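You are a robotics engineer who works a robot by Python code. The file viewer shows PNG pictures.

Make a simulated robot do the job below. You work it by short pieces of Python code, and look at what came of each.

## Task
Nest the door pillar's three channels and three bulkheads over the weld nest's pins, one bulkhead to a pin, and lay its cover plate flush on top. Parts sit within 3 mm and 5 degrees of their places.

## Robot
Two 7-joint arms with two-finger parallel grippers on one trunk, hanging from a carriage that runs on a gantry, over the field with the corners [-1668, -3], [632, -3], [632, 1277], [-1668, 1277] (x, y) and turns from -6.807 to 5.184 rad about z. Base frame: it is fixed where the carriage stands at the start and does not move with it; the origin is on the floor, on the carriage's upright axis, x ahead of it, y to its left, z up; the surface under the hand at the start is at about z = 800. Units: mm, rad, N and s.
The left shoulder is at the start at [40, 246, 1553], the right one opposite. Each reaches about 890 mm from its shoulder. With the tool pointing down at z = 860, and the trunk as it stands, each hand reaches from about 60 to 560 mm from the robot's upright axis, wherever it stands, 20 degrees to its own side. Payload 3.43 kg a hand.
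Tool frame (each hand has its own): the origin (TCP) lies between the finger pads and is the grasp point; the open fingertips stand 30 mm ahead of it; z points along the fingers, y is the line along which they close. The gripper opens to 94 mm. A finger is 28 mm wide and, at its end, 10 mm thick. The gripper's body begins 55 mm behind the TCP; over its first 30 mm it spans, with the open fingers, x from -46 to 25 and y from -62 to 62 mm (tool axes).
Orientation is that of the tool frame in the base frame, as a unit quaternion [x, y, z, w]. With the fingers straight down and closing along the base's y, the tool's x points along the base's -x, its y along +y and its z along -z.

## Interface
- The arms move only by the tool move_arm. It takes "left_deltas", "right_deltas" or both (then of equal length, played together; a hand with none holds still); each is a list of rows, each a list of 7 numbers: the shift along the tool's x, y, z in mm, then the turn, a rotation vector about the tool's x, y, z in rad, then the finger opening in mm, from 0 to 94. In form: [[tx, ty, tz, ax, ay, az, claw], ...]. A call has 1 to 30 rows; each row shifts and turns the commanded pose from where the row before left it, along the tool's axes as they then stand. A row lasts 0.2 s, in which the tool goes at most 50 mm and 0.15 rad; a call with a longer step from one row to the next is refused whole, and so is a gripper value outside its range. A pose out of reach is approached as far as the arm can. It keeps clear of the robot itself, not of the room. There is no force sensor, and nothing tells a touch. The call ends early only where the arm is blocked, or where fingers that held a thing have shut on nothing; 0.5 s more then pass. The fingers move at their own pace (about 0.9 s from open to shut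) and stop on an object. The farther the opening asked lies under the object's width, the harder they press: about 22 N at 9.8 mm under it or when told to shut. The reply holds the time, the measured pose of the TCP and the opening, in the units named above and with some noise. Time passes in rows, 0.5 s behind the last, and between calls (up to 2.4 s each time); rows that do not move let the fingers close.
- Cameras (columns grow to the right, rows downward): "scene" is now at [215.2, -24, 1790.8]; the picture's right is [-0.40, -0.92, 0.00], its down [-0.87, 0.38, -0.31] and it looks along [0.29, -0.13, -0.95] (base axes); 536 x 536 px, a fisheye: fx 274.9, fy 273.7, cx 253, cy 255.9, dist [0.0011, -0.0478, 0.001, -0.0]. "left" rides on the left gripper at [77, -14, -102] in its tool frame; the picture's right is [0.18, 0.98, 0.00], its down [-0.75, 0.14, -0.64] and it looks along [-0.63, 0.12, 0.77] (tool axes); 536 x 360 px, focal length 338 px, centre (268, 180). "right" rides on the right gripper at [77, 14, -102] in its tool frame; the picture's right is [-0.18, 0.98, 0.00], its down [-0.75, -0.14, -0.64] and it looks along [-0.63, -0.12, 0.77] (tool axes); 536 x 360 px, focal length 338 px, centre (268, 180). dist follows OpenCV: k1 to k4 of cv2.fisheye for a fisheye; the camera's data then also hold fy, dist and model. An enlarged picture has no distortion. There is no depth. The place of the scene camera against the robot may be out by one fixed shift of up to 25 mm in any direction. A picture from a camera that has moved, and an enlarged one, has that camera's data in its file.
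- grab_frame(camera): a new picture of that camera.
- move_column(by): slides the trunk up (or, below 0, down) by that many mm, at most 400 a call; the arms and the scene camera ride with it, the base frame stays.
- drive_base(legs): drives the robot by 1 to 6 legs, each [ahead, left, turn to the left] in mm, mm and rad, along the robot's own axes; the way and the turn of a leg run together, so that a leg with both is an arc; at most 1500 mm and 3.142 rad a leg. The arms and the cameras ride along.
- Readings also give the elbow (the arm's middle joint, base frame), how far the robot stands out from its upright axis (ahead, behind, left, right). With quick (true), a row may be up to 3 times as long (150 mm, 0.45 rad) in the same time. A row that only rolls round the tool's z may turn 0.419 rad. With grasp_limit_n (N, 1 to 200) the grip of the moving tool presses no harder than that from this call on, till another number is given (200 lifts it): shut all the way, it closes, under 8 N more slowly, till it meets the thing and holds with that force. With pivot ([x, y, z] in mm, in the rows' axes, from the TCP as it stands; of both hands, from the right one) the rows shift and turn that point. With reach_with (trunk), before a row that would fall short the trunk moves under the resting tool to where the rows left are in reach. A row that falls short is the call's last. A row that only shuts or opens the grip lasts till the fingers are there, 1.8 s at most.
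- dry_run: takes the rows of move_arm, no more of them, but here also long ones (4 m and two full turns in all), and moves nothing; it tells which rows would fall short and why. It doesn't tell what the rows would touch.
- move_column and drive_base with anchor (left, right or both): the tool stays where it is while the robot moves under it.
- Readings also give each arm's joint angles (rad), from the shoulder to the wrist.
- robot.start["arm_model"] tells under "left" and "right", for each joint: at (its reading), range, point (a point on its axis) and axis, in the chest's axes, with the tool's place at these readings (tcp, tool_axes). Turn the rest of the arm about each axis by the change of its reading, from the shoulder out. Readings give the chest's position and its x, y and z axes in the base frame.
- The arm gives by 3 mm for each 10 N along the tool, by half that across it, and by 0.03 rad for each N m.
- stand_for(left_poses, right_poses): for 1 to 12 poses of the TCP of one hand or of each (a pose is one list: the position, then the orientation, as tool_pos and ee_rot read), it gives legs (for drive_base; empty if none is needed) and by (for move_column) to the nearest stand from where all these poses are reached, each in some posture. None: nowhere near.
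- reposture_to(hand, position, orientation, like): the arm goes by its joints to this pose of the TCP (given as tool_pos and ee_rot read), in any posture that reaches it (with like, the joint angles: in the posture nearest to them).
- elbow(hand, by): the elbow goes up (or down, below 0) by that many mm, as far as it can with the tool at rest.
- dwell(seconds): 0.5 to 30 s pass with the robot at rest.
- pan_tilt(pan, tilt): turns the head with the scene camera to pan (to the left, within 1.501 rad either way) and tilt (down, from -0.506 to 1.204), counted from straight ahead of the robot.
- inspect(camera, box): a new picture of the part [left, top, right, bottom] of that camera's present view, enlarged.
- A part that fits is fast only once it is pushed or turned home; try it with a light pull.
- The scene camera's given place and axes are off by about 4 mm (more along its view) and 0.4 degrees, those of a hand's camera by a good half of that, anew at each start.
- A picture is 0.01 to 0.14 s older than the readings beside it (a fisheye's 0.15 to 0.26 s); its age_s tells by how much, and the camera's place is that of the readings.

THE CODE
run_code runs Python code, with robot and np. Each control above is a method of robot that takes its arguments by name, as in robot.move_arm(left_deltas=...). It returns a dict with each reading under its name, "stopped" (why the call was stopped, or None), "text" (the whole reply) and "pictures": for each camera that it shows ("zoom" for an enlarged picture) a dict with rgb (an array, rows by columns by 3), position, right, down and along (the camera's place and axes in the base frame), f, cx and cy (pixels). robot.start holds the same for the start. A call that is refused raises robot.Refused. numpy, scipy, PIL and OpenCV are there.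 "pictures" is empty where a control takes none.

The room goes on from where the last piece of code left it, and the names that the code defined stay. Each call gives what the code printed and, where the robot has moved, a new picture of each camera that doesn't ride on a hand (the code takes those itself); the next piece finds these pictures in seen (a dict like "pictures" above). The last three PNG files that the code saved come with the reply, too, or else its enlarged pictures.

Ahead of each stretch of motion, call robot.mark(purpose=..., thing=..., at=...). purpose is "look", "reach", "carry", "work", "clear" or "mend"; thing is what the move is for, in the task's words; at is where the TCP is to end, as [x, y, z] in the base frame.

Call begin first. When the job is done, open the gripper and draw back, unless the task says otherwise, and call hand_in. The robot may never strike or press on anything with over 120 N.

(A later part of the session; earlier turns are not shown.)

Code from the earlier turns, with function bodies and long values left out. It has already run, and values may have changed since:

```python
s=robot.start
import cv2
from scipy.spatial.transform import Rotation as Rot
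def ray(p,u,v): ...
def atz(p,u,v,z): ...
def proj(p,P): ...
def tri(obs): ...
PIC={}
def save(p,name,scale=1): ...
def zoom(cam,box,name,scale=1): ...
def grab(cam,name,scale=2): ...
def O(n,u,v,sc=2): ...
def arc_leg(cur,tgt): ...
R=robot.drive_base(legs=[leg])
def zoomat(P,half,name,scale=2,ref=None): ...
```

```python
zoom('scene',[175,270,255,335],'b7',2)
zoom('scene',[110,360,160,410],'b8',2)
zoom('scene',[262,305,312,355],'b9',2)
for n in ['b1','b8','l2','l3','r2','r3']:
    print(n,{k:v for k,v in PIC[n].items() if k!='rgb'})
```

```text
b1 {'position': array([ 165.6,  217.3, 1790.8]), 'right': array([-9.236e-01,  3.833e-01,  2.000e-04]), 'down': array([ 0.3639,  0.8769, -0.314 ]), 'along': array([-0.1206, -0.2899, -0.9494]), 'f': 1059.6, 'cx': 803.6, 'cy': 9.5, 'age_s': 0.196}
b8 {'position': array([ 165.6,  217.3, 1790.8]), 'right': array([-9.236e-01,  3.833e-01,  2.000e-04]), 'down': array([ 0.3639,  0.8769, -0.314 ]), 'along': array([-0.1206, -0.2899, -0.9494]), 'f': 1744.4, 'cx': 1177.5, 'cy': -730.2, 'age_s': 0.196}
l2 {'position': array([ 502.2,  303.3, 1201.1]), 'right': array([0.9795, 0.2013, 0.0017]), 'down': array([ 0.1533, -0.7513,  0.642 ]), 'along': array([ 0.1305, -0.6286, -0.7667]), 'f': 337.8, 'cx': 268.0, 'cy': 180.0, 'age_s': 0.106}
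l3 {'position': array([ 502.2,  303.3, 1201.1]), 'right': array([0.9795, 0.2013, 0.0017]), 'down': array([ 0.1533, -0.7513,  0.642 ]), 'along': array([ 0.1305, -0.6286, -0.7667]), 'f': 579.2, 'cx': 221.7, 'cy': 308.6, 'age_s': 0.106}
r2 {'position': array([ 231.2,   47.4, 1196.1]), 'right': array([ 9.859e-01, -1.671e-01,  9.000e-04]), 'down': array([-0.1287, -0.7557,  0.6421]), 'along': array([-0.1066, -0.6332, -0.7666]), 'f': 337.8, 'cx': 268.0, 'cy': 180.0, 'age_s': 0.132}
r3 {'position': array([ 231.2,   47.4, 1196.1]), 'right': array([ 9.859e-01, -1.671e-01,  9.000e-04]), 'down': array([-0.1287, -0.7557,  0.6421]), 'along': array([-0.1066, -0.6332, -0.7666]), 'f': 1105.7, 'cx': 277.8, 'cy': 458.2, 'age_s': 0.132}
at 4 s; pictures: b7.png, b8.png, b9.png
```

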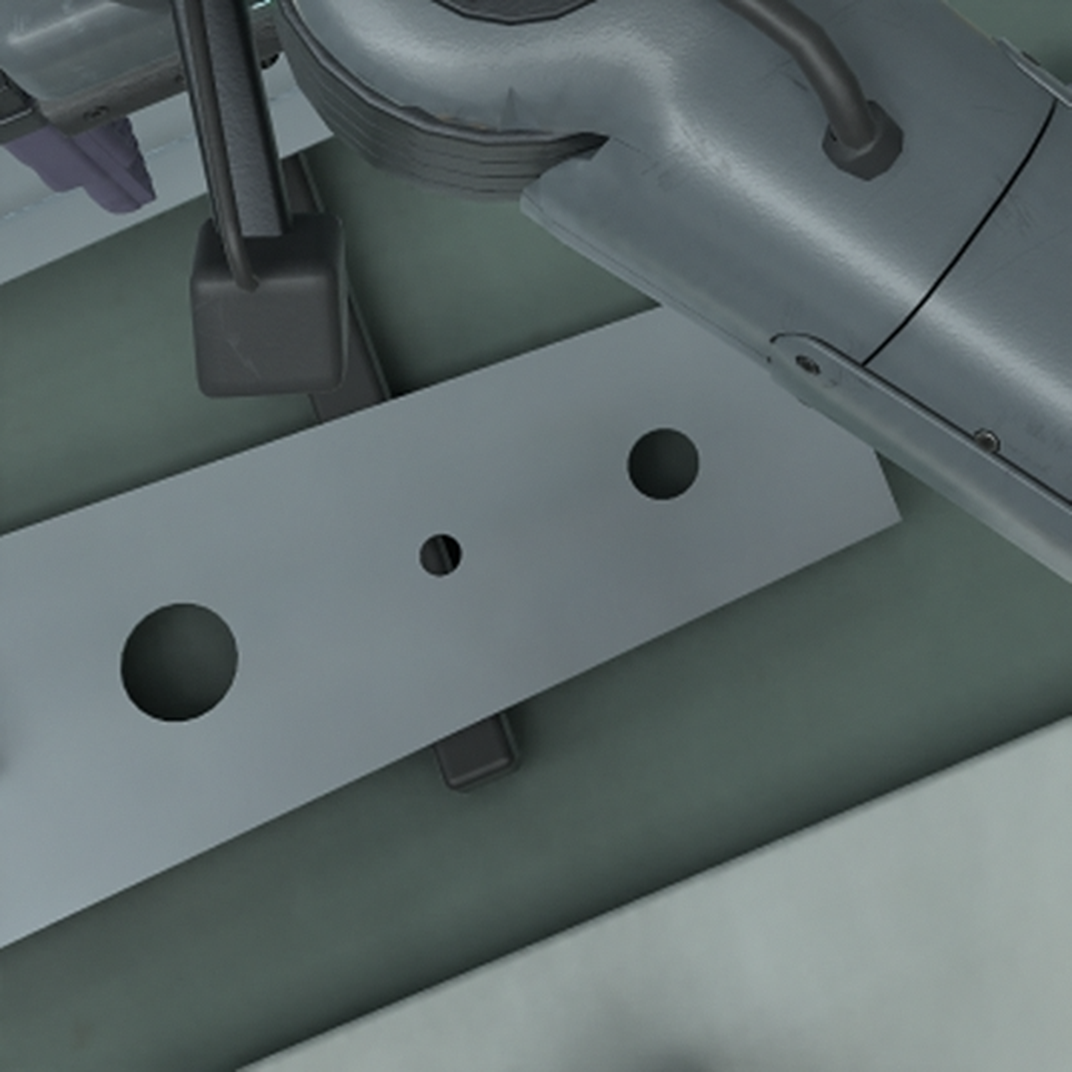

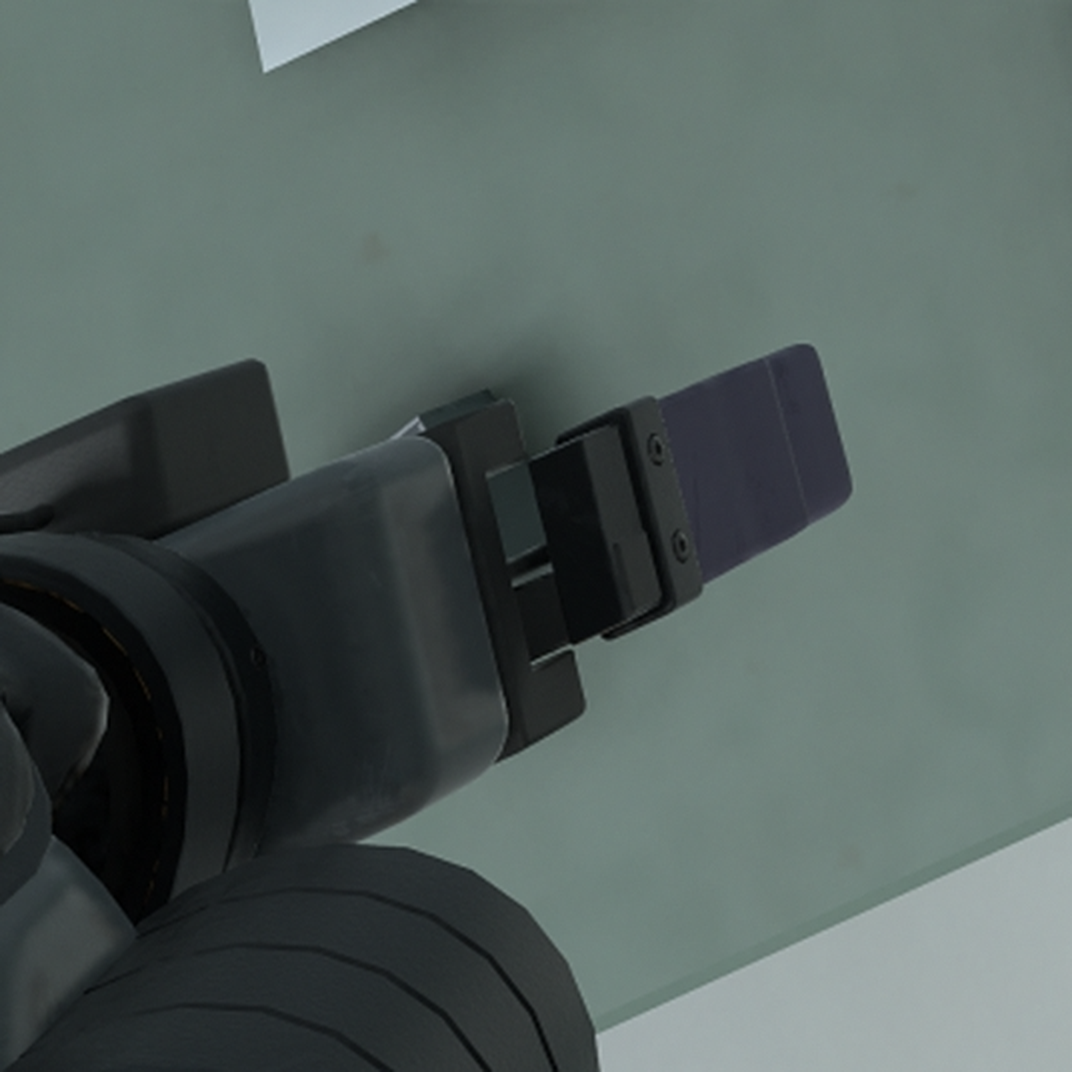

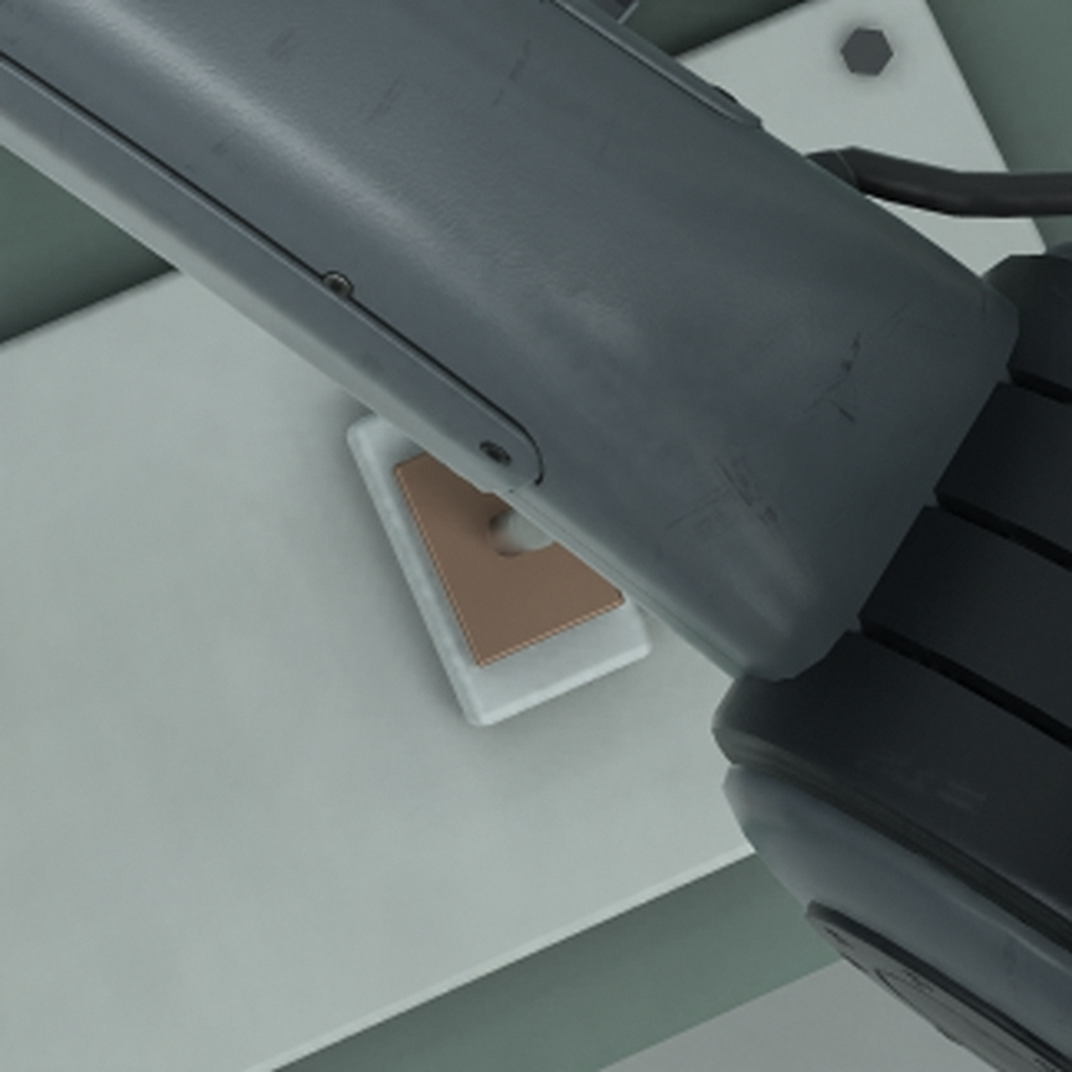

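```python
from scipy.optimize import least_squares
CAMOF={}
for n in PIC: CAMOF[n]='left' if n[0]=='l' else 'right' if n[0]=='r' else 'scene'
def zoom(cam,box,name,scale=2,sv=True):
    p=robot.inspect(camera=cam,box=[int(round(b)) for b in box])['pictures']['zoom'];PIC[name]=p;CAMOF[name]=cam
    if sv: save(p,name,scale)
    return p
def grab(cam,name,scale=2,sv=True):
    p=robot.grab_frame(camera=cam)['pictures'][cam];PIC[name]=p;CAMOF[name]=cam
    if sv: save(p,name,scale)
    return p
def camR(p):
    M=np.array([p['right'],p['down'],p['along']]).T
    U,_,Vt=np.linalg.svd(M);return U@Vt
# nominal hand camera mount
def mount(h):
    sg=1 if h=='left' else -1
    a=np.array([-0.6316,sg*0.1184,0.7662]);a/=np.linalg.norm(a)
    r=np.array([sg*0.1184,0.6316,0]);r/=np.linalg.norm(r)
    return np.array([r,np.cross(a,r),a]).T,np.array([76.6,-sg*14.3,-102.])
def centroid(n,u,v,rad):
    # refine dark round hole; u,v,rad in 2x px
    g=PIC[n]['rgb'].astype(float).mean(2);u=(u+.5)/2-.5;v=(v+.5)/2-.5;rad=rad/2
    yy,xx=np.mgrid[:g.shape[0],:g.shape[1]]
    for _ in range(3):
        d=np.hypot(xx-u,yy-v);bg=np.median(g[(d>rad*1.3+1)&(d<rad*1.3+3)]);fg=np.percentile(g[d<rad*.6],90)
        w=np.clip(((bg-g)/(bg-fg)-.2)/.6,0,1)*(d<rad*1.3+1)
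        u=(w*xx).sum()/w.sum();v=(w*yy).sum()/w.sum()
    return (u+.5)*2-.5,(v+.5)*2-.5,2*np.sqrt(w.sum()/np.pi)
OBS=[]
def ob(pt,*l):
    for t in l:
        if len(t)==4:
            u,v,r=centroid(*t)
            if np.hypot(u-t[1],v-t[2])>4: print('far',pt,t,u,v)
            OBS.append((pt,t[0],u,v,1.0))
        else: OBS.append((pt,t[0],t[1],t[2],2.0))
ob('boltA',('a2',164,140),('l1',713,655),('b3',261,907))
ob('boltB',('a1',516,65.5),('b3',129,440),('l3',259,191))
ob('boltC',('a3',809,828),('b6',837,1010),('b9',867,51))
ob('p2a',('a2',458,773),('l1',631,209),('b3',832,524))
ob('p2b',('a2',711,660),('l1',385,165),('b3',753,294))
ob('p2c',('a2',757,795),('l1',373,34),('b3',864,247))
ob('p2d',('a2',501,910),('l1',635,82),('b3',946,475))
ob('p1a',('a2',299,339),('l1',638,546),('b3',446,720))
ob('p1b',('a2',585,216),('b3',360,440),('l2',279,48))
ob('p1c',('a2',628,341),('b3',475,392),('l2',202,33))
ob('p1d',('a2',338,466),('b3',563,668))
ob('p3a',('a3',277,432),('b9',480,666))
ob('p3b',('a3',438,356),('b9',394,468))
ob('p3d',('a3',321,575),('b9',624,601))
ob('tip2',('a2',537,802),('l1',441,207),('b3',830,392))
ob('cvH2',('a4',164,865,15),('l1',45,586,14),('r1',687,61,20),('b1',762,605,13),('l3',252,503,13))
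ob('cvH1',('r1',743,425,14),('b1',490,717,13),('l3',547,551,11))
ob('cvH3',('a6',399,649,14),('b7',440,554,21),('l2',77,236,8))
ob('cvB',('a6',331,476,39),('b7',179,661,59))
ob('cvC',('a6',461,805,26),('b7',663,464,36))
ob('cv1',('r1',944,579),('b1',338,950),('l3',796,449),('b8',264,72))
ob('cv2',('r1',605,628),('b1',274,644),('l3',681,695))
ob('cv3',('a6',423,986),('b7',902,519),('a5',69,138))
ob('oH1',('a4',435,423,13),('r1',320,493,14),('b1',410,382,12))
ob('oH2',('r1',180,161,20),('b1',671,281,12),('r2',1037,95,11))
ob('oH3',('a6',746,493,14),('r3',877,259,31))
ob('oF1',('a4',182,264),('r1',543,706),('b1',203,588))
ob('oF2',('a4',512,137),('b1',144,297))
ob('oF3',('a6',794,822),('r3',124,253))
ob('oF4',('a6',978,735),('r3',252,668))
ob('oW2',('a4',456,210),('b1',215,365),('r1',291,673))
ob('oW4',('a6',906,759),('r3',240,441))
ob('oT2',('a4',474,152),('b1',151,331))
ob('oT4',('a6',941,752),('r3',228,589))
ob('sH2',('a5',744,433,17),('b4',293,680,21),('r4',452,268,30))
ob('sT1',('a5',800,309),('b4',123,575),('r4',648,474))
ob('sT2',('a5',635,391),('b4',221,796),('r4',463,158))
ob('sF1',('a5',809,567),('b4',441,586),('r4',188,376))
ob('sW1',('a5',764,302),('b4',130,642),('r4',689,362))
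ob('mH2',('a5',418,690,18),('b6',539,565,22))
ob('mT1',('a5',329,125),('r2',305,29))
ob('B1a',('a7',397,494),('l3',1020,46))
ob('B1b',('a7',549,385),('l3',989,197))
ob('B1c',('a7',648,514),('l3',845,211))
ob('B1d',('a7',495,625),('l3',864,61))
ob('B1e',('a7',546,664),('l3',834,34))
ob('B1f',('a7',694,554),('l3',820,176))
ob('B1h',('a7',545,523,21),('l3',913,116,18))
ob('B2a',('a3',923,499),('b6',512,870))
ob('B2b',('a3',845,601),('b6',612,957))
TOOLAT={'a8':('left','l0'),'b8':('left','l2')}
def vkey(n): p=PIC[n];return (CAMOF[n],)+tuple(np.round(p['position'],1))+tuple(np.round(p['along'],4))
CAL={'S':np.zeros(3),'scene':np.zeros(6),'left':np.zeros(6),'right':np.zeros(6),'v':{}}
def campose(n,cal=None):
    cal=cal or CAL;p=PIC[n];c=CAMOF[n]
    if 'R' not in p: p['R']=camR(p);p['key']=vkey(n)
    R0=p['R'];e=cal[c]+cal['v'].get(p['key'],0)
    pos=p['position']+R0@e[:3]+(cal['S'] if c=='scene' else 0)
    return R0@cv2.Rodrigues(e[3:]/1000.)[0],pos
def pix(p,q): return (np.stack([p['cx']+p['f']*q[...,0]/q[...,2],p['cy']+p['f']*q[...,1]/q[...,2]],-1))*2-.5
def P2(n,X,cal=None):
    Rc,pos=campose(n,cal);return pix(PIC[n],(np.asarray(X,float)-pos)@Rc)
def ray2(n,u,v):
    Rc,pos=campose(n);p=PIC[n];d=Rc@np.array([((u+.5)/2-p['cx'])/p['f'],((v+.5)/2-p['cy'])/p['f'],1]);return pos,d/np.linalg.norm(d)
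def Z(n,u,v,z):
    o,d=ray2(n,u,v);return o+d*(z-o[2])/d[2]
def TRI(*obs):
    A=np.zeros((3,3));b=np.zeros(3)
    for n,u,v in obs:
        o,d=ray2(n,u,v);M=np.eye(3)-np.outer(d,d);A+=M;b+=M@o
    return np.linalg.solve(A+1e-9*np.eye(3),b)
def toolpose_from_pic(n):
    Rm,tm=mount(CAMOF[n]);Rt=camR(PIC[n])@Rm.T;return Rt,PIC[n]['position']-Rt@tm
HOBS={'left':('l0',[(312,148),(766,228),(315,262),(722,325),(128,496),(343,519),(806,570),(976,589)]),
      'right':('r0',[(300,229),(750,151),(344,326),(749,265),(84,586),(252,567),(708,516),(919,493)])}
def BA(verbose=True,extra=None):
    pts=sorted({o[0] for o in OBS});keys=sorted({vkey(o[1]) for o in OBS})
    X0=np.array([TRI(*[o[1:4] for o in OBS if o[0]==q]) for q in pts])
    g0=np.array([13,49,30, 13,28, 25,36,19,-62, 8,-62,-40.])
    gs=np.array([1,1.5,1, 1,2, 1,10,10,4, 5,5,20.])
    def unpack(x):
        cal={'S':x[:3],'scene':x[3:9],'left':x[9:15],'right':x[15:21],'v':{k:x[33+6*i:39+6*i] for i,k in enumerate(keys)}}
        return cal,g0+x[21:33],dict(zip(pts,x[33+6*len(keys):].reshape(-1,3)))
    names=sorted({o[1] for o in OBS});by={n:[o for o in OBS if o[1]==n] for n in names}
    def res(x):
        cal,g,X=unpack(x);r=[]
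        for n in names:
            l=by[n];r.append(((P2(n,[X[o[0]] for o in l],cal)-[o[2:4] for o in l])/np.array([[o[4]] for o in l])).ravel())
        G=np.array([[g[0],-g[1],g[2]],[g[0],g[1],g[2]],[-g[3],-g[1],g[4]],[-g[3],g[1],g[4]],[g[5],-g[6],g[8]],[g[5],-g[7],g[8]],[g[5],g[7],g[8]],[g[5],g[6],g[8]]])
        for h,(n,uv) in HOBS.items():
            Rm,tm=mount(h);e=cal[h];Rc=Rm@cv2.Rodrigues(e[3:]/1000)[0];pos=tm+Rm@e[:3]
            r.append(((pix(PIC[n],(G-pos)@Rc)-uv)/np.array([[2.5]]*2+[[4]]*2+[[1.5]]*4)).ravel())
        for n,uv in (('a8',[(720,411),(745,508)]),('b8',[(657,449),(681,545)])):
            Rt,T=toolpose_from_pic(TOOLAT[n][1])
            r.append(((P2(n,[T+Rt@[-g[9],g[10],g[11]],T+Rt@[g[9],g[10],g[11]]],cal)-uv)/2.5).ravel())
        r+= [cal['S']/12,cal['scene']/[3,3,5,5,5,5],cal['left']/[1.6,1.6,2.5,3,3,3],cal['right']/[1.6,1.6,2.5,3,3,3],x[21:33]/gs]
        for k in keys: r.append(cal['v'][k]/([.2,.2,.2,.3,.3,.3] if k[0]=='scene' else [.4,.4,.4,1,1,1]))
        if extra: r.append(extra(X))
        return np.concatenate(r)
    x0=np.concatenate([np.zeros(33+6*len(keys)),X0.ravel()])
    sol=least_squares(res,x0,loss='soft_l1',f_scale=2,x_scale=1.0,max_nfev=30)
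    cal,g,X=unpack(sol.x);CAL.update(cal)
    sd=np.sqrt(np.diag(np.linalg.inv(sol.jac.T@sol.jac)));SD=dict(zip(pts,sd[33+6*len(keys):].reshape(-1,3)))
    print('cost',sol.cost,len(sol.fun)-len(sol.x))
    for k in('S','scene','left','right'):print(k,cal[k].round(2))
    print('g',g.round(1))
    if verbose:
        for k in keys:print(k[:4],cal['v'][k].round(2))
        for q in pts: print(q,X[q].round(1),SD[q].round(1),[round(float(np.linalg.norm(P2(o[1],X[q])-o[2:4])),1) for o in OBS if o[0]==q])
    return X
np.set_printoptions(suppress=True,linewidth=160)
X=BA()
```

```text
cost 28.189322051734976 148
S [-5.9   4.98 -8.75]
scene [-1.56 -4.87  5.74 -2.03 -0.1   1.04]
left [ 0.   -0.    1.04 -2.99 -0.13  0.38]
right [ 1.5   0.3   0.16  0.92  0.93 -0.71]
g [ 13.5  48.3  29.8  13.   28.9  24.6  39.8  21.8 -64.8   7.5 -64.6 -54.4]
('left', np.float64(135.2), np.float64(315.5), np.float64(1200.3)) [ 0.23  0.    0.04 -0.15  0.65  0.26]
('left', np.float64(502.2), np.float64(303.3), np.float64(1201.1)) [-0.13  0.11  0.12 -0.17 -0.48 -0.24]
('right', np.float64(231.2), np.float64(47.4), np.float64(1196.1)) [-0.63  0.05 -0.12 -0.12 -1.37 -0.65]
('right', np.float64(386.0), np.float64(38.1), np.float64(1195.9)) [ 0.64 -0.11 -0.    0.28  1.41  0.67]
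('scene', np.float64(165.6), np.float64(217.3), np.float64(1790.8)) [ 0.01  0.01  0.09 -0.04 -0.01  0.25]
('scene', np.float64(215.2), np.float64(-24.0), np.float64(1790.8)) [-0.01 -0.03 -0.08  0.03  0.01 -0.25]
B1a [687.4 247.3 831.8] [1.5 0.7 2.8] [0.2, 0.3]
B1b [701.  204.3 830.7] [1.5 0.7 2.6] [0.3, 0.4]
B1c [657.3 191.2 831.9] [1.3 0.6 2.5] [0.3, 0.3]
B1d [644.1 234.3 832.4] [1.3 0.6 2.6] [0.5, 0.6]
B1e [643.5 234.  800.3] [1.3 0.6 2.8] [0.0, 0.0]
B1f [657.6 190.9 798.9] [1.3 0.6 2.7] [0.5, 0.7]
B1h [672.3 219.3 816.7] [1.2 0.6 2.4] [0.3, 0.4]
B2a [-27.6  96.1 833.9] [1.2 0.7 3.3] [0.7, 0.6]
B2b [-40.3 124.2 835.6] [1.3 0.7 3.2] [0.5, 0.5]
boltA [471.7 290.6 818.9] [0.9 0.7 2.5] [0.7, 0.7, 0.6]
boltB [471.4 154.5 818.3] [0.7 0.6 2.4] [0.6, 0.7, 0.8]
boltC [-87.4 155.1 822.2] [1.4 0.7 3. ] [0.3, 0.1, 0.2]
cv1 [681.4  98.7 821.3] [1.4 0.7 2.5] [0.8, 1.0, 1.5, 0.6]
cv2 [681.2 -33.6 821.5] [1.7 1.2 2.8] [0.6, 1.7, 1.5]
cv3 [141.5  72.  822.3] [0.7 0.6 3.5] [0.6, 0.2, 0.4]
cvB [336.3  32.5 822.1] [0.5 0.5 2.7] [0.4, 0.2]
cvC [196.4  33.  823.7] [0.5 0.5 2.7] [0.6, 0.4]
cvH1 [601.5  32.3 821.1] [1.  0.7 2.1] [0.3, 0.3, 0.3]
cvH2 [481.3  32.5 821.6] [0.6 0.5 2. ] [0.5, 0.1, 0.6, 0.5, 0.2]
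cvH3 [261.3  32.7 822.3] [0.4 0.5 2.1] [0.5, 0.5, 0.4]
mH2 [-68.   28.3 823.5] [1.2 0.7 2.5] [0.1, 0.1]
mT1 [110.9 -18.  853.7] [1.2 0.8 4.5] [0.8, 1.0]
oF1 [681.1 -56.3 862.6] [1.9 1.1 3.2] [0.6, 0.6, 0.1]
oF2 [ 680.9 -189.3  862.4] [2.9 1.9 5.2] [0.8, 0.7]
oF3 [140.9 -83.4 861.4] [0.9 1.1 2.9] [0.5, 0.2]
oF4 [ 141.3 -161.7  862.8] [0.9 1.4 2.5] [1.5, 0.7]
oH1 [ 600.9 -122.4  821.9] [1.2 1.1 2.5] [0.1, 0.1, 0.1]
oH2 [ 481.7 -123.2  819.8] [0.9 1.3 2.7] [0.2, 0.6, 0.3]
oH3 [ 261.  -122.1  821.7] [0.6 1.  2.4] [0.2, 0.1]
oT2 [ 682.  -174.   860.3] [2.9 1.8 5.2] [1.0, 1.0]
oT4 [ 141.  -145.9  861.1] [0.9 1.3 2.6] [0.4, 0.2]
oW2 [ 680.3 -164.1  822.5] [1.9 1.5 3.4] [0.4, 1.2, 0.7]
oW4 [ 141.2 -137.2  823. ] [0.9 1.3 3. ] [0.5, 0.3]
p1a [399.1 262.9 849. ] [0.7 0.5 2.2] [0.1, 0.2, 0.2]
p1b [399.  182.7 849.5] [0.5 0.5 2.2] [0.9, 1.3, 0.7]
p1c [363.4 182.8 850. ] [0.5 0.5 2.1] [0.3, 0.3, 0.2]
p1d [363.8 262.9 849.2] [0.7 0.8 3.4] [0.1, 0.1]
p2a [279.1 256.9 849.3] [0.5 0.5 2.1] [1.1, 1.0, 0.1]
p2b [278.8 188.6 850.1] [0.5 0.4 2. ] [1.6, 0.8, 1.3]
p2c [243.8 188.8 850.3] [0.4 0.4 1.9] [0.9, 1.4, 2.2]
p2d [243.9 257.  849.4] [0.5 0.5 2.1] [1.0, 1.0, 1.3]
p3a [ 59.5 246.  849.7] [0.9 0.8 3.1] [0.6, 0.5]
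p3b [ 59.6 200.  852.1] [0.9 0.7 3.1] [0.7, 0.6]
p3d [ 24.4 245.7 851.8] [1.  0.8 3. ] [0.6, 0.5]
sF1 [ -81.3 -111.3  850.6] [1.5 1.  2.1] [3.2, 2.9, 1.2]
sH2 [ -43.5 -111.5  822.4] [1.2 0.9 2. ] [0.2, 0.9, 0.6]
sT1 [  -9.4 -144.7  850.9] [1.2 1.1 2.1] [0.2, 0.8, 0.5]
sT2 [ -8.6 -80.2 852.2] [1.2 0.9 2.1] [0.9, 0.9, 0.4]
sW1 [  -9.  -137.7  822.3] [1.2 1.1 2.3] [0.5, 0.3, 0.3]
tip2 [260.8 223.  912. ] [0.5 0.4 1.8] [2.4, 1.1, 4.7]
at 4 s; pictures: none, as the robot has not moved
```

```python
def dia(n,u,v,r,z):
    u,v,r=centroid(n,u,v,r);Rc,pos=campose(n);P=Z(n,u,v,z)
    J=np.array([Z(n,u+1,v,z)-P,Z(n,u,v+1,z)-P])[:,:2]
    return P.round(1),round(2*r*np.sqrt(abs(np.linalg.det(J))),2)
print('holes',dia('b7',440,554,21,821.5),dia('r3',877,259,31,821.5),dia('b4',293,680,21,822.5),dia('b4',715,516,20,822.5),dia('b6',539,565,22,822),dia('b5',579,347,21,822),dia('a5',277,334,15,822),dia('b5',789,786,22,817),dia('a3',843,486,21,817),sep='\n')
print('pin dia',np.linalg.norm(Z('a2',575,769,880)-Z('a2',586,813,880)))
print('mid fin',Z('b6',715,470,848),Z('b6',894,398,848),Z('b6',696,503,822))
print('short fin',Z('b4',441,586,848),Z('b4',574,537,848),Z('b4',432,626,822.5))
print('mid end',Z('b5',793,137,853),Z('b5',882,292,853),Z('b5',755,209,822),Z('a5',95,237,853),Z('a5',329,125,853))
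print('short',Z('b4',823,269,851),Z('b4',967,544,851))
print('B3',[Z('b5',u,v,833).round(1) for u,v in[(657,699),(867,628),(969,844),(757,917)]],Z('b5',709,946,800),Z('b5',611,735,800))
print('B2',[Z('a3',u,v,833).round(1) for u,v in[(838,412),(923,499),(845,601),(761,510)]],Z('a3',843,376,800))
print('handle',TRI(('a6',204,237),('b1',832,598)),TRI(('a6',258,217),('b1',816,545)),TRI(('a6',299,323),('b1',926,500)),TRI(('a6',246,345),('b1',943,552)))
print('handle foot',Z('a6',252,353,821.5),Z('a6',303,332,821.5),Z('b1',956,554,821.5))
AM=s['arm_model']
def fk(h,q):
    m=AM[h];Rm=np.eye(3);t=np.zeros(3);pts=[]
    for i in range(7):
        a=np.array(m['axis'][i]);p=np.array(m['point'][i]);pts.append(Rm@p+t)
        Ri=cv2.Rodrigues(a/np.linalg.norm(a)*(q[i]-m['at'][i]))[0]
        t=t+Rm@(p-Ri@p);Rm=Rm@Ri
    return Rm@np.array(m['tcp'])+t,Rm@np.array(m['tool_axes']).T,pts
def down(yaw,tx=0,ty=0):
    # tool x along base direction yaw; tx, ty: extra turns about base x and y
    R0=np.array([[np.cos(yaw),np.sin(yaw),0],[np.sin(yaw),-np.cos(yaw),0],[0,0,-1.]]).T
    return Rot.from_rotvec([tx,ty,0]).as_matrix()@R0
CH=np.array(R['chest position']);CR=np.array(R['chest axes']).T
def ik(h,P,Rt,dz=0,q0=None):
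    m=AM[h];lo,hi=np.array(m['range']).T;q0=np.array(m['at'] if q0 is None else q0)
    Pc=CR.T@(np.array(P)-CH-[0,0,dz]);Rc=CR.T@Rt
    def f(q):
        p,r,_=fk(h,q);return np.r_[p-Pc,300*Rot.from_matrix(r@Rc.T).as_rotvec(),1.0*(q-q0)]
    so=least_squares(f,np.clip(q0,lo+.06,hi-.06),bounds=(lo+.05,hi-.05));return so.x.round(2),round(np.linalg.norm(so.fun[:6]),1)
for dz in(-100,-140):
    print(dz)
    for h,P,Rt in [('left',[610,-68,866],down(0,-.21)),('left',[390,277,896],down(0,-.21)),('left',[390,277,980],down(0,-.21)),('left',[390,277,980],down(0)),('left',[610,-177,876],down(0)),('left',[210,223,980],down(np.pi/2)),('left',[430,32,856],down(np.pi/2)),
        ('right',[205,-123,866],down(np.pi)),('right',[-15,223,980],down(np.pi)),('right',[-104,-111,858],down(0)),('right',[-104,-111,858],down(np.pi)),('right',[321,223,980],down(np.pi)),('right',[321,223,980],down(0)),('right',[381,223,890],down(np.pi/2))]:
        print(h,P,*ik(h,P,Rt,dz))
```

```text
holes
(array([261.5,  32.4, 821.5]), np.float64(11.47))
(array([ 261. , -122.2,  821.5]), np.float64(11.34))
(array([ -43.4, -111.7,  822.5]), np.float64(11.39))
(array([-163.2, -111.6,  822.5]), np.float64(10.4))
(array([-68.3,  28. , 822. ]), np.float64(11.33))
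(array([-288.1,   28.2,  822. ]), np.float64(11.38))
(array([ 51.5,  28.2, 822. ]), np.float64(10.5))
(array([-282.8,  148.6,  817. ]), np.float64(11.19))
(array([-20.2, 117.3, 817. ]), np.float64(11.27))
pin dia 10.733962014666961
mid fin [-111.85395702   27.81751669  848.        ] [-160.18709779   28.09594625  848.        ] [-111.31125783   28.46259505  822.        ]
short fin [ -82.65069208 -112.05321289  848.        ] [-119.22160547 -111.34986961  848.        ] [ -82.52237257 -111.75377076  822.5       ]
mid end [-349.93681302    5.5891899   853.        ] [-349.67196826   50.31574927  853.        ] [-348.0354385    12.32942505  822.        ] [110.68800832  72.93702273 853.        ] [110.7167201 -17.7387965 853.       ]
short [-209.29226108 -153.80060401  851.        ] [-208.88697858  -70.49036118  851.        ]
B3 [array([-256.7,  118.3,  833. ]), array([-313. ,  122.2,  833. ]), array([-308.6,  179. ,  833. ]), array([-252.6,  175. ,  833. ])] [-252.35023391  175.40471175  800.        ] [-255.94985498  118.64494311  800.        ]
B2 [array([  0.3, 109.4, 833. ]), array([-27.7,  96.3, 833. ]), array([-40.9, 124.7, 833. ]), array([-12.6, 137.3, 833. ])] [  0.30745672 109.16922544 800.        ]
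handle [447.06515983  44.40117785 838.69608988] [446.30494388  20.50915664 839.79611532] [396.95784124  20.86848965 841.4035599 ] [397.35364273  44.4272133  839.49243031]
handle foot [396.84411511  44.59396116 821.5       ] [396.48207826  21.56019386 821.5       ] [396.73484948  44.12090077 821.5       ]
-100
left [610, -68, 866] [ 0.21  0.13  0.39  1.19 -0.37 -1.22 -1.63] 0.0
left [390, 277, 896] [-0.77  0.5  -0.5   2.17  0.34 -1.09 -1.22] 0.0
left [390, 277, 980] [-0.52  0.91 -0.87  2.43  0.52 -1.3  -0.93] 0.1
left [390, 277, 980] [-0.79  0.34 -0.33  2.41  0.18 -1.56 -1.3 ] 0.0
left [610, -177, 876] [ 0.88  0.22  0.18  0.18 -0.   -1.07 -1.87] 10.3
left [210, 223, 980] [-0.05  0.33 -1.12  2.1   0.45 -1.8   0.7 ] 0.0
left [430, 32, 856] [-0.03 -0.07 -0.07  1.5   0.6  -1.45 -0.54] 0.0
right [205, -123, 866] [ 0.78 -0.29 -0.43  0.3  -0.24 -1.1  -0.83] 0.1
right [-15, 223, 980] [-0.67 -0.12  0.06  2.33 -0.63 -1.67 -1.06] 0.0
right [-104, -111, 858] [ 0.39 -0.02  0.13  0.98  0.31 -1.36  1.17] 0.0
right [-104, -111, 858] [ 0.55  0.29 -0.27  0.78 -0.94 -1.08 -0.58] 0.0
right [321, 223, 980] [-0.07 -0.15 -0.94  1.7  -0.6  -1.82 -0.03] 0.0
right [321, 223, 980] [ 0.19 -0.06 -1.4   1.68  0.72 -1.84  2.28] 0.0
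right [381, 223, 890] [ 0.08 -0.24 -1.21  1.26  0.2  -1.51  1.04] 0.0
-140
left [610, -68, 866] [ 0.2   0.07  0.45  1.34 -0.33 -1.35 -1.72] 0.0
left [390, 277, 896] [-0.76  0.6  -0.57  2.29  0.47 -1.18 -1.24] 0.0
left [390, 277, 980] [ 0.25  0.93 -1.82  2.46  1.42 -1.42 -1.28] 19.7
left [390, 277, 980] [ 0.06  0.88 -1.44  2.46  1.42 -1.74 -1.52] 8.7
left [610, -177, 876] [ 0.77  0.22  0.18  0.5  -0.1  -1.29 -1.77] 0.1
left [210, 223, 980] [-0.06  0.31 -1.06  2.2   0.28 -1.91  0.8 ] 0.0
left [430, 32, 856] [-0.05  0.01 -0.16  1.63  0.64 -1.58 -0.5 ] 0.0
right [205, -123, 866] [ 0.71 -0.2  -0.47  0.6  -0.55 -1.27 -0.53] 0.0
right [-15, 223, 980] [-0.69 -0.08 -0.02  2.44 -0.38 -1.77 -1.21] 0.0
right [-104, -111, 858] [ 0.36 -0.    0.08  1.13  0.38 -1.49  1.14] 0.0
right [-104, -111, 858] [ 0.53  0.29 -0.16  0.91 -1.13 -1.21 -0.45] 0.0
right [321, 223, 980] [-0.09 -0.19 -0.93  1.79 -0.55 -1.94 -0.1 ] 0.0
right [321, 223, 980] [ 0.22 -0.05 -1.38  1.79  0.6  -1.94  2.4 ] 0.0
right [381, 223, 890] [ 0.09 -0.22 -1.22  1.39  0.16 -1.63  1.08] 0.0
at 4 s; pictures: none, as the robot has not moved
```

```python
from scipy.spatial.transform import Slerp
CMD={}
for h,n in(('left','l2'),('right','r2')):
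    CMD[h]=dict(p=(toolpose_from_pic(n)[1]+np.array(R[h+'_tool_pos']))/2,R=down(np.pi/2+0.017),g=94.)
def polyline(pts,rad):
    pts=[np.array(p,float) for p in pts];out=[pts[0]]
    for i in range(1,len(pts)-1):
        a,b,c=pts[i-1:i+2];la,lc=np.linalg.norm(a-b),np.linalg.norm(c-b)
        r=rad[i-1] if np.ndim(rad) else rad
        A=b+(a-b)/la*min(r,la*(1 if i==1 else .5));C=b+(c-b)/lc*min(r*1.5,lc*(1 if i==len(pts)-2 else .5))
        if abs((c-b)[2])>.8*lc: C=b+(c-b)/lc*min(r,lc*(1 if i==len(pts)-2 else .5))
        out+=[(1-t)**2*A+2*t*(1-t)*b+t*t*C for t in np.linspace(0,1,15)]
    out.append(pts[-1]);out=np.array(out)
    d=np.r_[0,np.cumsum(np.linalg.norm(np.diff(out,axis=0),axis=1)+1e-9)]
    return out,d
def prof(n):
    k=min(3,max(1,n//3));w=np.minimum(1,np.minimum(np.arange(n)+.7,n-np.arange(n)-.3)/k);return np.cumsum(w)/w.sum()
def poses(h,sp,n):
    c=CMD[h];pts,d=polyline([c['p']]+list(sp.get('via',[]))+[sp.get('p',c['p'])],sp.get('rad',30))
    R1=sp.get('R',c['R']);g1=sp.get('g',c['g']);rs=sp.get('rs',(0,1));gs=sp.get('gs',(0,.8))
    rv=sp.get('rv',Rot.from_matrix(R1@c['R'].T).as_rotvec());out=[]
    for t in prof(n):
        p=np.array([np.interp(t*d[-1],d,pts[:,k]) for k in range(3)])
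        a=np.clip((t-rs[0])/(rs[1]-rs[0]),0,1);b=np.clip((t-gs[0])/(gs[1]-gs[0]),0,1)
        out.append((p,Rot.from_rotvec(rv*a).as_matrix()@c['R'],g1 if t>=gs[0] else c['g']))
    return out
def torows(h,ps):
    p,Rm=CMD[h]['p'],CMD[h]['R'];rows=[]
    for q,Rq,g in ps:
        rows.append([*map(float,Rm.T@(q-p)),*map(float,Rot.from_matrix(Rm.T@Rq).as_rotvec()),float(g)]);p,Rm=q,Rq
    return rows
def plan(v=46,w=.145,**sp):
    for n in range(1,61):
        ps={h:poses(h,x,n) for h,x in sp.items()};rows={h:torows(h,ps[h]) for h in sp}
        if all(np.linalg.norm(np.array(r)[:,:3],axis=1).max()<=sp[h].get('v',v) and np.linalg.norm(np.array(r)[:,3:6],axis=1).max()<=w for h,r in rows.items()): break
    return ps,rows
def meas(h,r=None):
    r=r or R;return np.array(r[h+'_tool_pos']),Rot.from_quat(r[h+'_ee_rot']).as_matrix()
def status(hs=('left','right')):
    print('t',R['time'],'stopped',R['stopped'],'chest',R['chest position'])
    for h in hs:
        p,Rm=meas(h);print(h,p,'err',(p-CMD[h]['p']).round(1),'rot err',Rot.from_matrix(Rm@CMD[h]['R'].T).as_rotvec().round(4),'gap',R[h+'_finger_gap'],'q',R[h+'_joint angles'],'elb',R[h+'_elbow'])
    ex=[l for l in R['text'].split('\n') if l.split(':')[0] not in s]
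    if ex: print(ex)
def run(ps):
    global R
    R=robot.move_arm(**{h+'_deltas':torows(h,ps[h]) for h in ps})
    for h in ps: CMD[h]=dict(p=ps[h][-1][0],R=ps[h][-1][1],g=ps[h][-1][2])
    status(tuple(ps))
def go(dry=False,**kw):
    ps,rows=plan(**kw)
    d=robot.dry_run(**{h+'_deltas':rows[h] for h in rows})
    print(len(list(rows.values())[0]),'rows; dry:',d['text'][:600])
    if dry: return d
    run(ps)
def column(by):
    global R
    R=robot.move_column(by=by)
    for h in CMD: CMD[h]['p']=CMD[h]['p']+[0,0,by]
    status()
RL=Rot.from_rotvec([0,0,0.0506]).as_matrix()@down(0,-.205)
GL=np.array([610,-67.5,863.]);RR=down(np.pi);GR=np.array([205,-122.5,863.])
print(RL[:,2])
preL=GL-52*RL[:,2];preR=GR+[0,0,51]
d=go(dry=True,left=dict(p=preL+[0,0,135],R=RL,g=38),right=dict(p=preR+[0,0,135],R=RR))
print({k:v for k,v in d.items() if k!='pictures'})
```

```text
[ 0.0102961  -0.20330661 -0.97906098]
14 rows; dry: every row is in reach
{'stopped': None, 'text': 'every row is in reach', 'every row is in reach': ''}
at 4 s; pictures: scene
```

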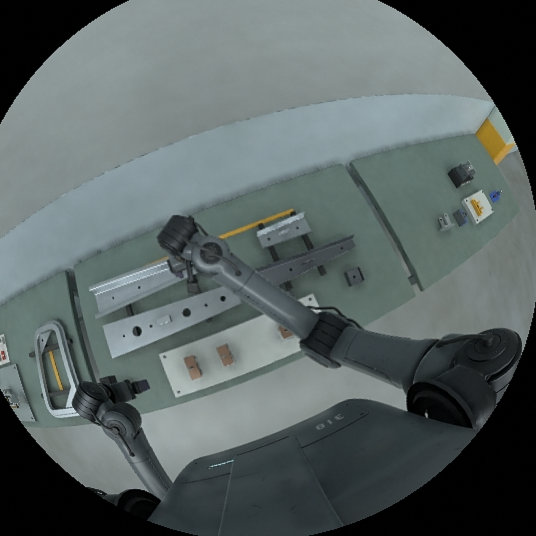

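```python
ps,rows=plan(left=dict(p=preL+[0,0,135],R=RL,g=38),right=dict(p=preR+[0,0,135],R=RR))
D=np.array([-219.8,345.3,0])
ext={h:ps[h]+[(G+[0,0,135]+o,Rr,38) for o in([0,0,0],[0,0,20],D/2+[0,0,20],D+[0,0,20],D+[0,0,-75])] for h,G,Rr in(('left',GL,RL),('right',GR,RR))}
t=robot.dry_run(**{h+'_deltas':torows(h,ext[h]) for h in ext})['text'];print(t)
if t=='every row is in reach':
    robot.mark(purpose='reach',thing='outer channel',at=GL.tolist())
    run(ps)
    grab('left','l4');grab('right','r5')
```

```text
every row is in reach
t 5.4 stopped stopped in row 4 (right hand): the arm was blocked; the commanded pose is now the measured one chest [186.4, 432.5, 1553.7]
left [ 529.8  200.6 1094.8] err [-79.7 257.5  45.9] rot err [0.135  0.1505 1.3881] gap 38.2 q [-0.548, 0.098, 0.096, 2.286, 0.646, -1.766, -0.81] elb [467.4, 548.5, 1252.7]
right [ 214.1  -38.2 1088. ] err [ 9.1 84.3 39. ] rot err [-0.0022  0.0065 -1.4051] gap 94.0 q [0.3, -0.19, -0.49, 1.393, -0.133, -1.754, 0.506] elb [21.3, 267.6, 1245.7]
["left joints allow a turn about the tool's z of: [2.269, -0.175]", "right joints allow a turn about the tool's z of: [3.665, -0.175]", 'stopped in row 4 (right hand): the arm was blocked; the commanded pose is now the measured one']
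at 5 s; pictures: scene, l4.png, r5.png
```

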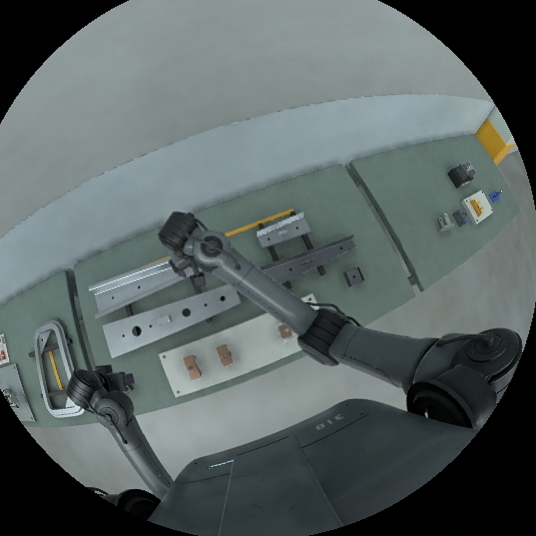

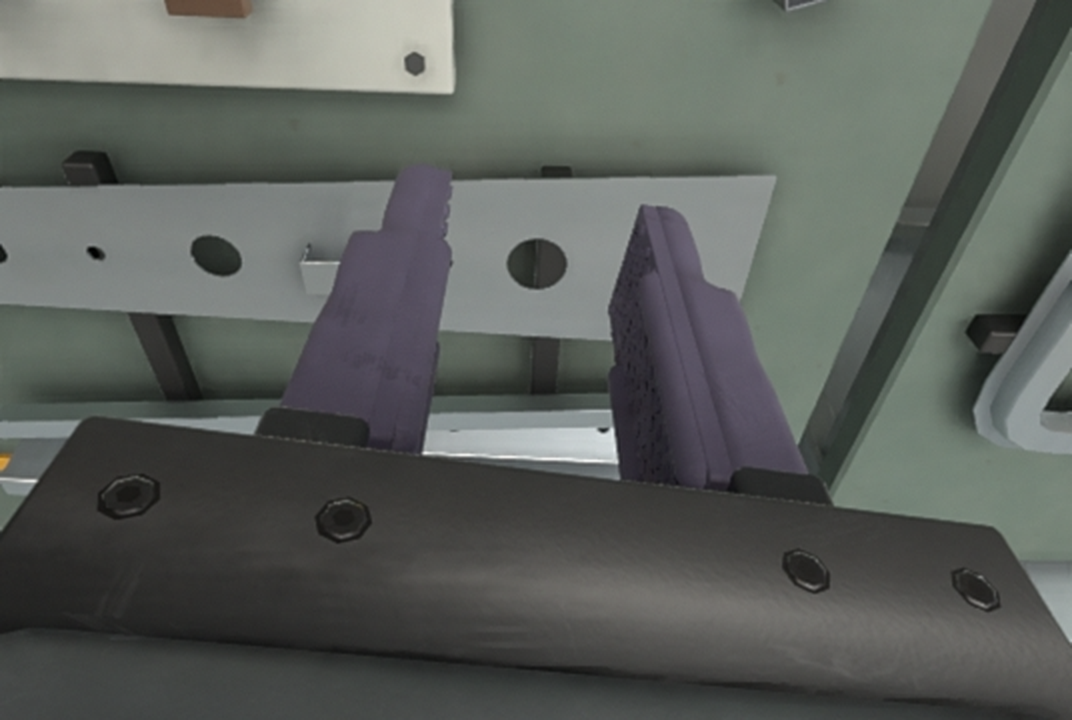

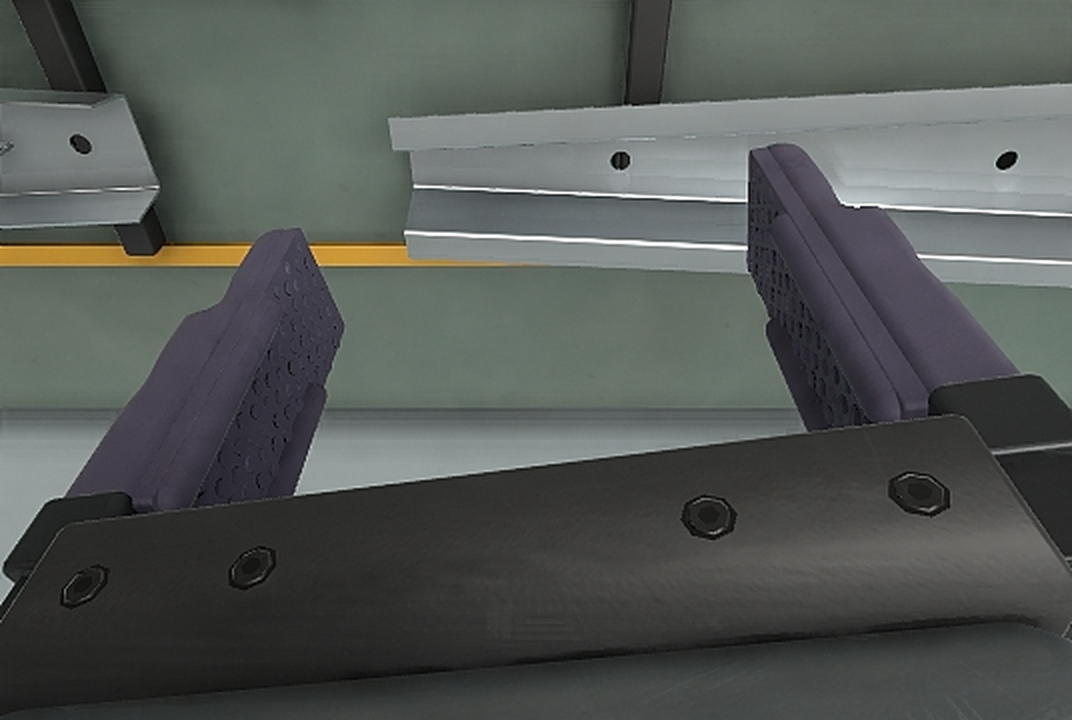

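```python
def resync(hs=('left','right')):
    for h in hs:
        p,Rm=meas(h);grab(h,'tmp',sv=False);Rt,T=toolpose_from_pic('tmp')
        CMD[h]['p']=(p+T)/2;CMD[h]['R']=Rot.from_matrix([Rm,Rt]).mean().as_matrix()
        print('resync',h,p,T.round(1),Rot.from_matrix(Rm@Rt.T).as_rotvec().round(4))
resync()
def run(ps,**kw):
    global R
    R=robot.move_arm(**{h+'_deltas':torows(h,ps[h]) for h in ps},**kw)
    for h in ps: CMD[h]=dict(p=ps[h][-1][0],R=ps[h][-1][1],g=ps[h][-1][2])
    status(tuple(ps))
    if R['stopped']:
        resync(tuple(ps));raise RuntimeError(R['stopped'])
def go(dry=False,opt={},**kw):
    ps,rows=plan(**kw)
    t=robot.dry_run(**{h+'_deltas':rows[h] for h in rows})['text']
    print(len(list(rows.values())[0]),'rows; dry:',t[:600])
    if dry: return ps
    if t!='every row is in reach': raise RuntimeError('not run')
    run(ps,**opt)
RR=down(0)
ps,rows=plan(left=dict(p=preL+[0,0,135],R=RL,g=38),right=dict(p=preR+[0,0,135],R=RR))
ext={h:ps[h]+[(G+[0,0,135]+o,Rr,38) for o in([0,0,0],[0,0,20],D/2+[0,0,20],D+[0,0,20],D+[0,0,-75])] for h,G,Rr in(('left',GL,RL),('right',GR,RR))}
t=robot.dry_run(**{h+'_deltas':torows(h,ext[h]) for h in ext})['text'];print(t)
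if t=='every row is in reach':
    robot.mark(purpose='reach',thing='outer channel',at=GL.tolist())
    run(ps)
    grab('left','l5');grab('right','r6')
```

```text
resync left [ 529.8  200.6 1094.8] [ 529.6  201.1 1093.1] [-0.0036  0.0002  0.0008]
resync right [ 214.1  -38.2 1088. ] [ 214.3  -36.7 1088.5] [-0.0012 -0.0008  0.0024]
every row is in reach
t 8.1 stopped stopped in row 12 (right hand): the arm was blocked; the commanded pose is now the measured one chest [186.4, 432.4, 1553.7]
left [ 588.4   13.3 1061.6] err [-21.1  70.2  12.7] rot err [0.0431 0.053  0.3756] gap 38.2 q [-0.002, -0.03, 0.361, 1.766, 0.199, -1.602, -1.721] elb [432.5, 372.9, 1217.1]
right [ 205.5  -99.4 1060.7] err [ 0.5 23.1 11.7] rot err [-0.002   0.002   0.4599] gap 94.0 q [0.475, -0.264, -0.482, 1.042, 0.436, -1.58, 1.232] elb [48.2, 221.3, 1275.9]
["left joints allow a turn about the tool's z of: [2.443, -5.585]", "right joints allow a turn about the tool's z of: [0.0, -6.283]", 'stopped in row 12 (right hand): the arm was blocked; the commanded pose is now the measured one']
resync left [ 588.4   13.3 1061.6] [ 587.7   12.9 1060.2] [-0.0012  0.0028  0.0001]
resync right [ 205.5  -99.4 1060.7] [ 206.5  -99.7 1060.6] [ 0.0004  0.0005 -0.0037]
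Traceback (most recent call last):
  File "code16", line 28, in <module>
    run(ps)
    ~~~^^^^
  File "code16", line 14, in run
    resync(tuple(ps));raise RuntimeError(R['stopped'])
                      ^^^^^^^^^^^^^^^^^^^^^^^^^^^^^^^^
RuntimeError: stopped in row 12 (right hand): the arm was blocked; the commanded pose is now the measured one
at 8 s; pictures: scene
```

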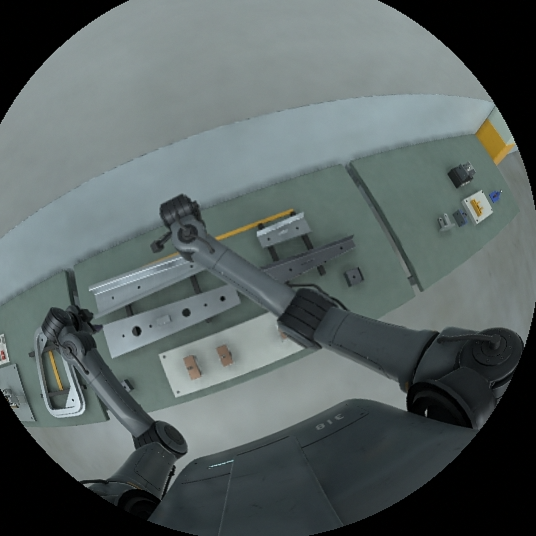

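```python
CH=np.array([186.3,432.4,1553.7])
def ikq(h,P,Rt,j,val,dz=0,q0=None):
    m=AM[h];lo,hi=np.array(m['range']).T;q0=np.array(R[h+'_joint angles'] if q0 is None else q0)
    Pc=CR.T@(np.array(P)-CH-[0,0,dz]);Rc=CR.T@Rt
    def f(q):
        p,r,_=fk(h,q);return np.r_[p-Pc,300*Rot.from_matrix(r@Rc.T).as_rotvec(),100*(q[j]-val)]
    so=least_squares(f,np.clip(q0,lo+.06,hi-.06),bounds=(lo+.03,hi-.03));return so.x.round(3),round(np.linalg.norm(so.fun[:6]),1),(CH+[0,0,dz]+CR@fk(h,so.x)[2][3]).round()
for v in(.4,0,-.3,-.6,-.9): print(v,*ikq('right',preR+[0,0,135],RR,4,v),'|',*ikq('right',GR+[0,0,135],RR,4,v))
for v in(-.3,-.6,-.9,-1.2): print(v,*ikq('right',preR+[0,0,135],RR,2,v),'|',*ikq('right',GR+[0,0,135],RR,2,v))
for i in range(3):
    p=grab('right','tmp',sv=False);print(p['position'],p['along'])
for h in('left','right'):
    p,r,_=fk(h,R[h+'_joint angles']);print(h,(CH+CR@p).round(1),meas(h)[0],Rot.from_matrix(CR@r@meas(h)[1].T).as_rotvec().round(4))
grab('left','l5');grab('right','r6')
zoom('scene',[280,270,536,470],'c0')
```

```text
0.4 [ 0.552 -0.304 -0.4    0.876  0.4   -1.492  1.686] 0.0 [  57.  198. 1297.] | [ 0.618 -0.36  -0.286  0.607  0.4   -1.28   1.645] 0.0 [  72.  184. 1315.]
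0 [ 0.547 -0.253 -0.389  0.916  0.    -1.513  2.048] 0.0 [  40.  196. 1291.] | [ 0.605 -0.275 -0.374  0.672 -0.    -1.329  2.048] 0.0 [  47.  182. 1305.]
-0.3 [ 0.573 -0.227 -0.371  0.894 -0.3   -1.502  2.319] 0.0 [  31.  188. 1294.] | [ 0.647 -0.232 -0.419  0.636 -0.3   -1.303  2.348] 0.0 [  35.  170. 1310.]
-0.6 [ 0.63  -0.204 -0.373  0.823 -0.6   -1.459  2.603] 0.0 [  24.  172. 1305.] | [ 0.749 -0.206 -0.518  0.507 -0.6   -1.194  2.671] 0.0 [  29.  146. 1332.]
-0.9 [ 0.742 -0.176 -0.457  0.682 -0.9   -1.336  2.928] 0.0 [  18.  145. 1329.] | [ 0.913 -0.229 -0.75   0.269 -0.839 -0.936  2.972] 3.2 [  43.  119. 1373.]
-0.3 [ 0.592 -0.371 -0.343  0.78   0.693 -1.428  1.391] 2.1 [  77.  192. 1311.] | [ 0.612 -0.349 -0.3    0.62   0.359 -1.291  1.688] 0.0 [  69.  185. 1313.]
-0.6 [ 0.535 -0.285 -0.444  0.917  0.374 -1.512  1.737] 8.1 [  52.  202. 1292.] | [ 0.817 -0.209 -0.6    0.408 -0.71  -1.101  2.806] 0.0 [  33.  133. 1348.]
-0.9 [ 0.519 -0.276 -0.51   0.953  0.477 -1.532  1.684] 20.8 [  51.  207. 1288.] | [ 0.995 -0.305 -0.844  0.065 -0.819 -0.789  2.972] 3.3 [  69.  114. 1399.]
-1.2 [ 0.509 -0.264 -0.582  0.987  0.595 -1.558  1.621] 34.0 [  49.  210. 1285.] | [ 0.99  -0.305 -0.898  0.065 -0.815 -0.747  2.972] 14.3 [  71.  116. 1397.]
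[ 281.5  -77.9 1162.5] [-0.6186 -0.1787 -0.7651]
[ 281.5  -77.9 1162.5] [-0.6186 -0.1787 -0.7651]
[ 281.5  -77.9 1162.5] [-0.6186 -0.1787 -0.7651]
left [ 587.   11. 1061.] [ 588.4   13.3 1061.6] [ 0.0005  0.0003 -0.0022]
right [ 206.2 -100.6 1061.3] [ 205.5  -99.4 1060.7] [-0.0003  0.0003  0.0045]
at 8 s; pictures: l5.png, r6.png, c0.png
```

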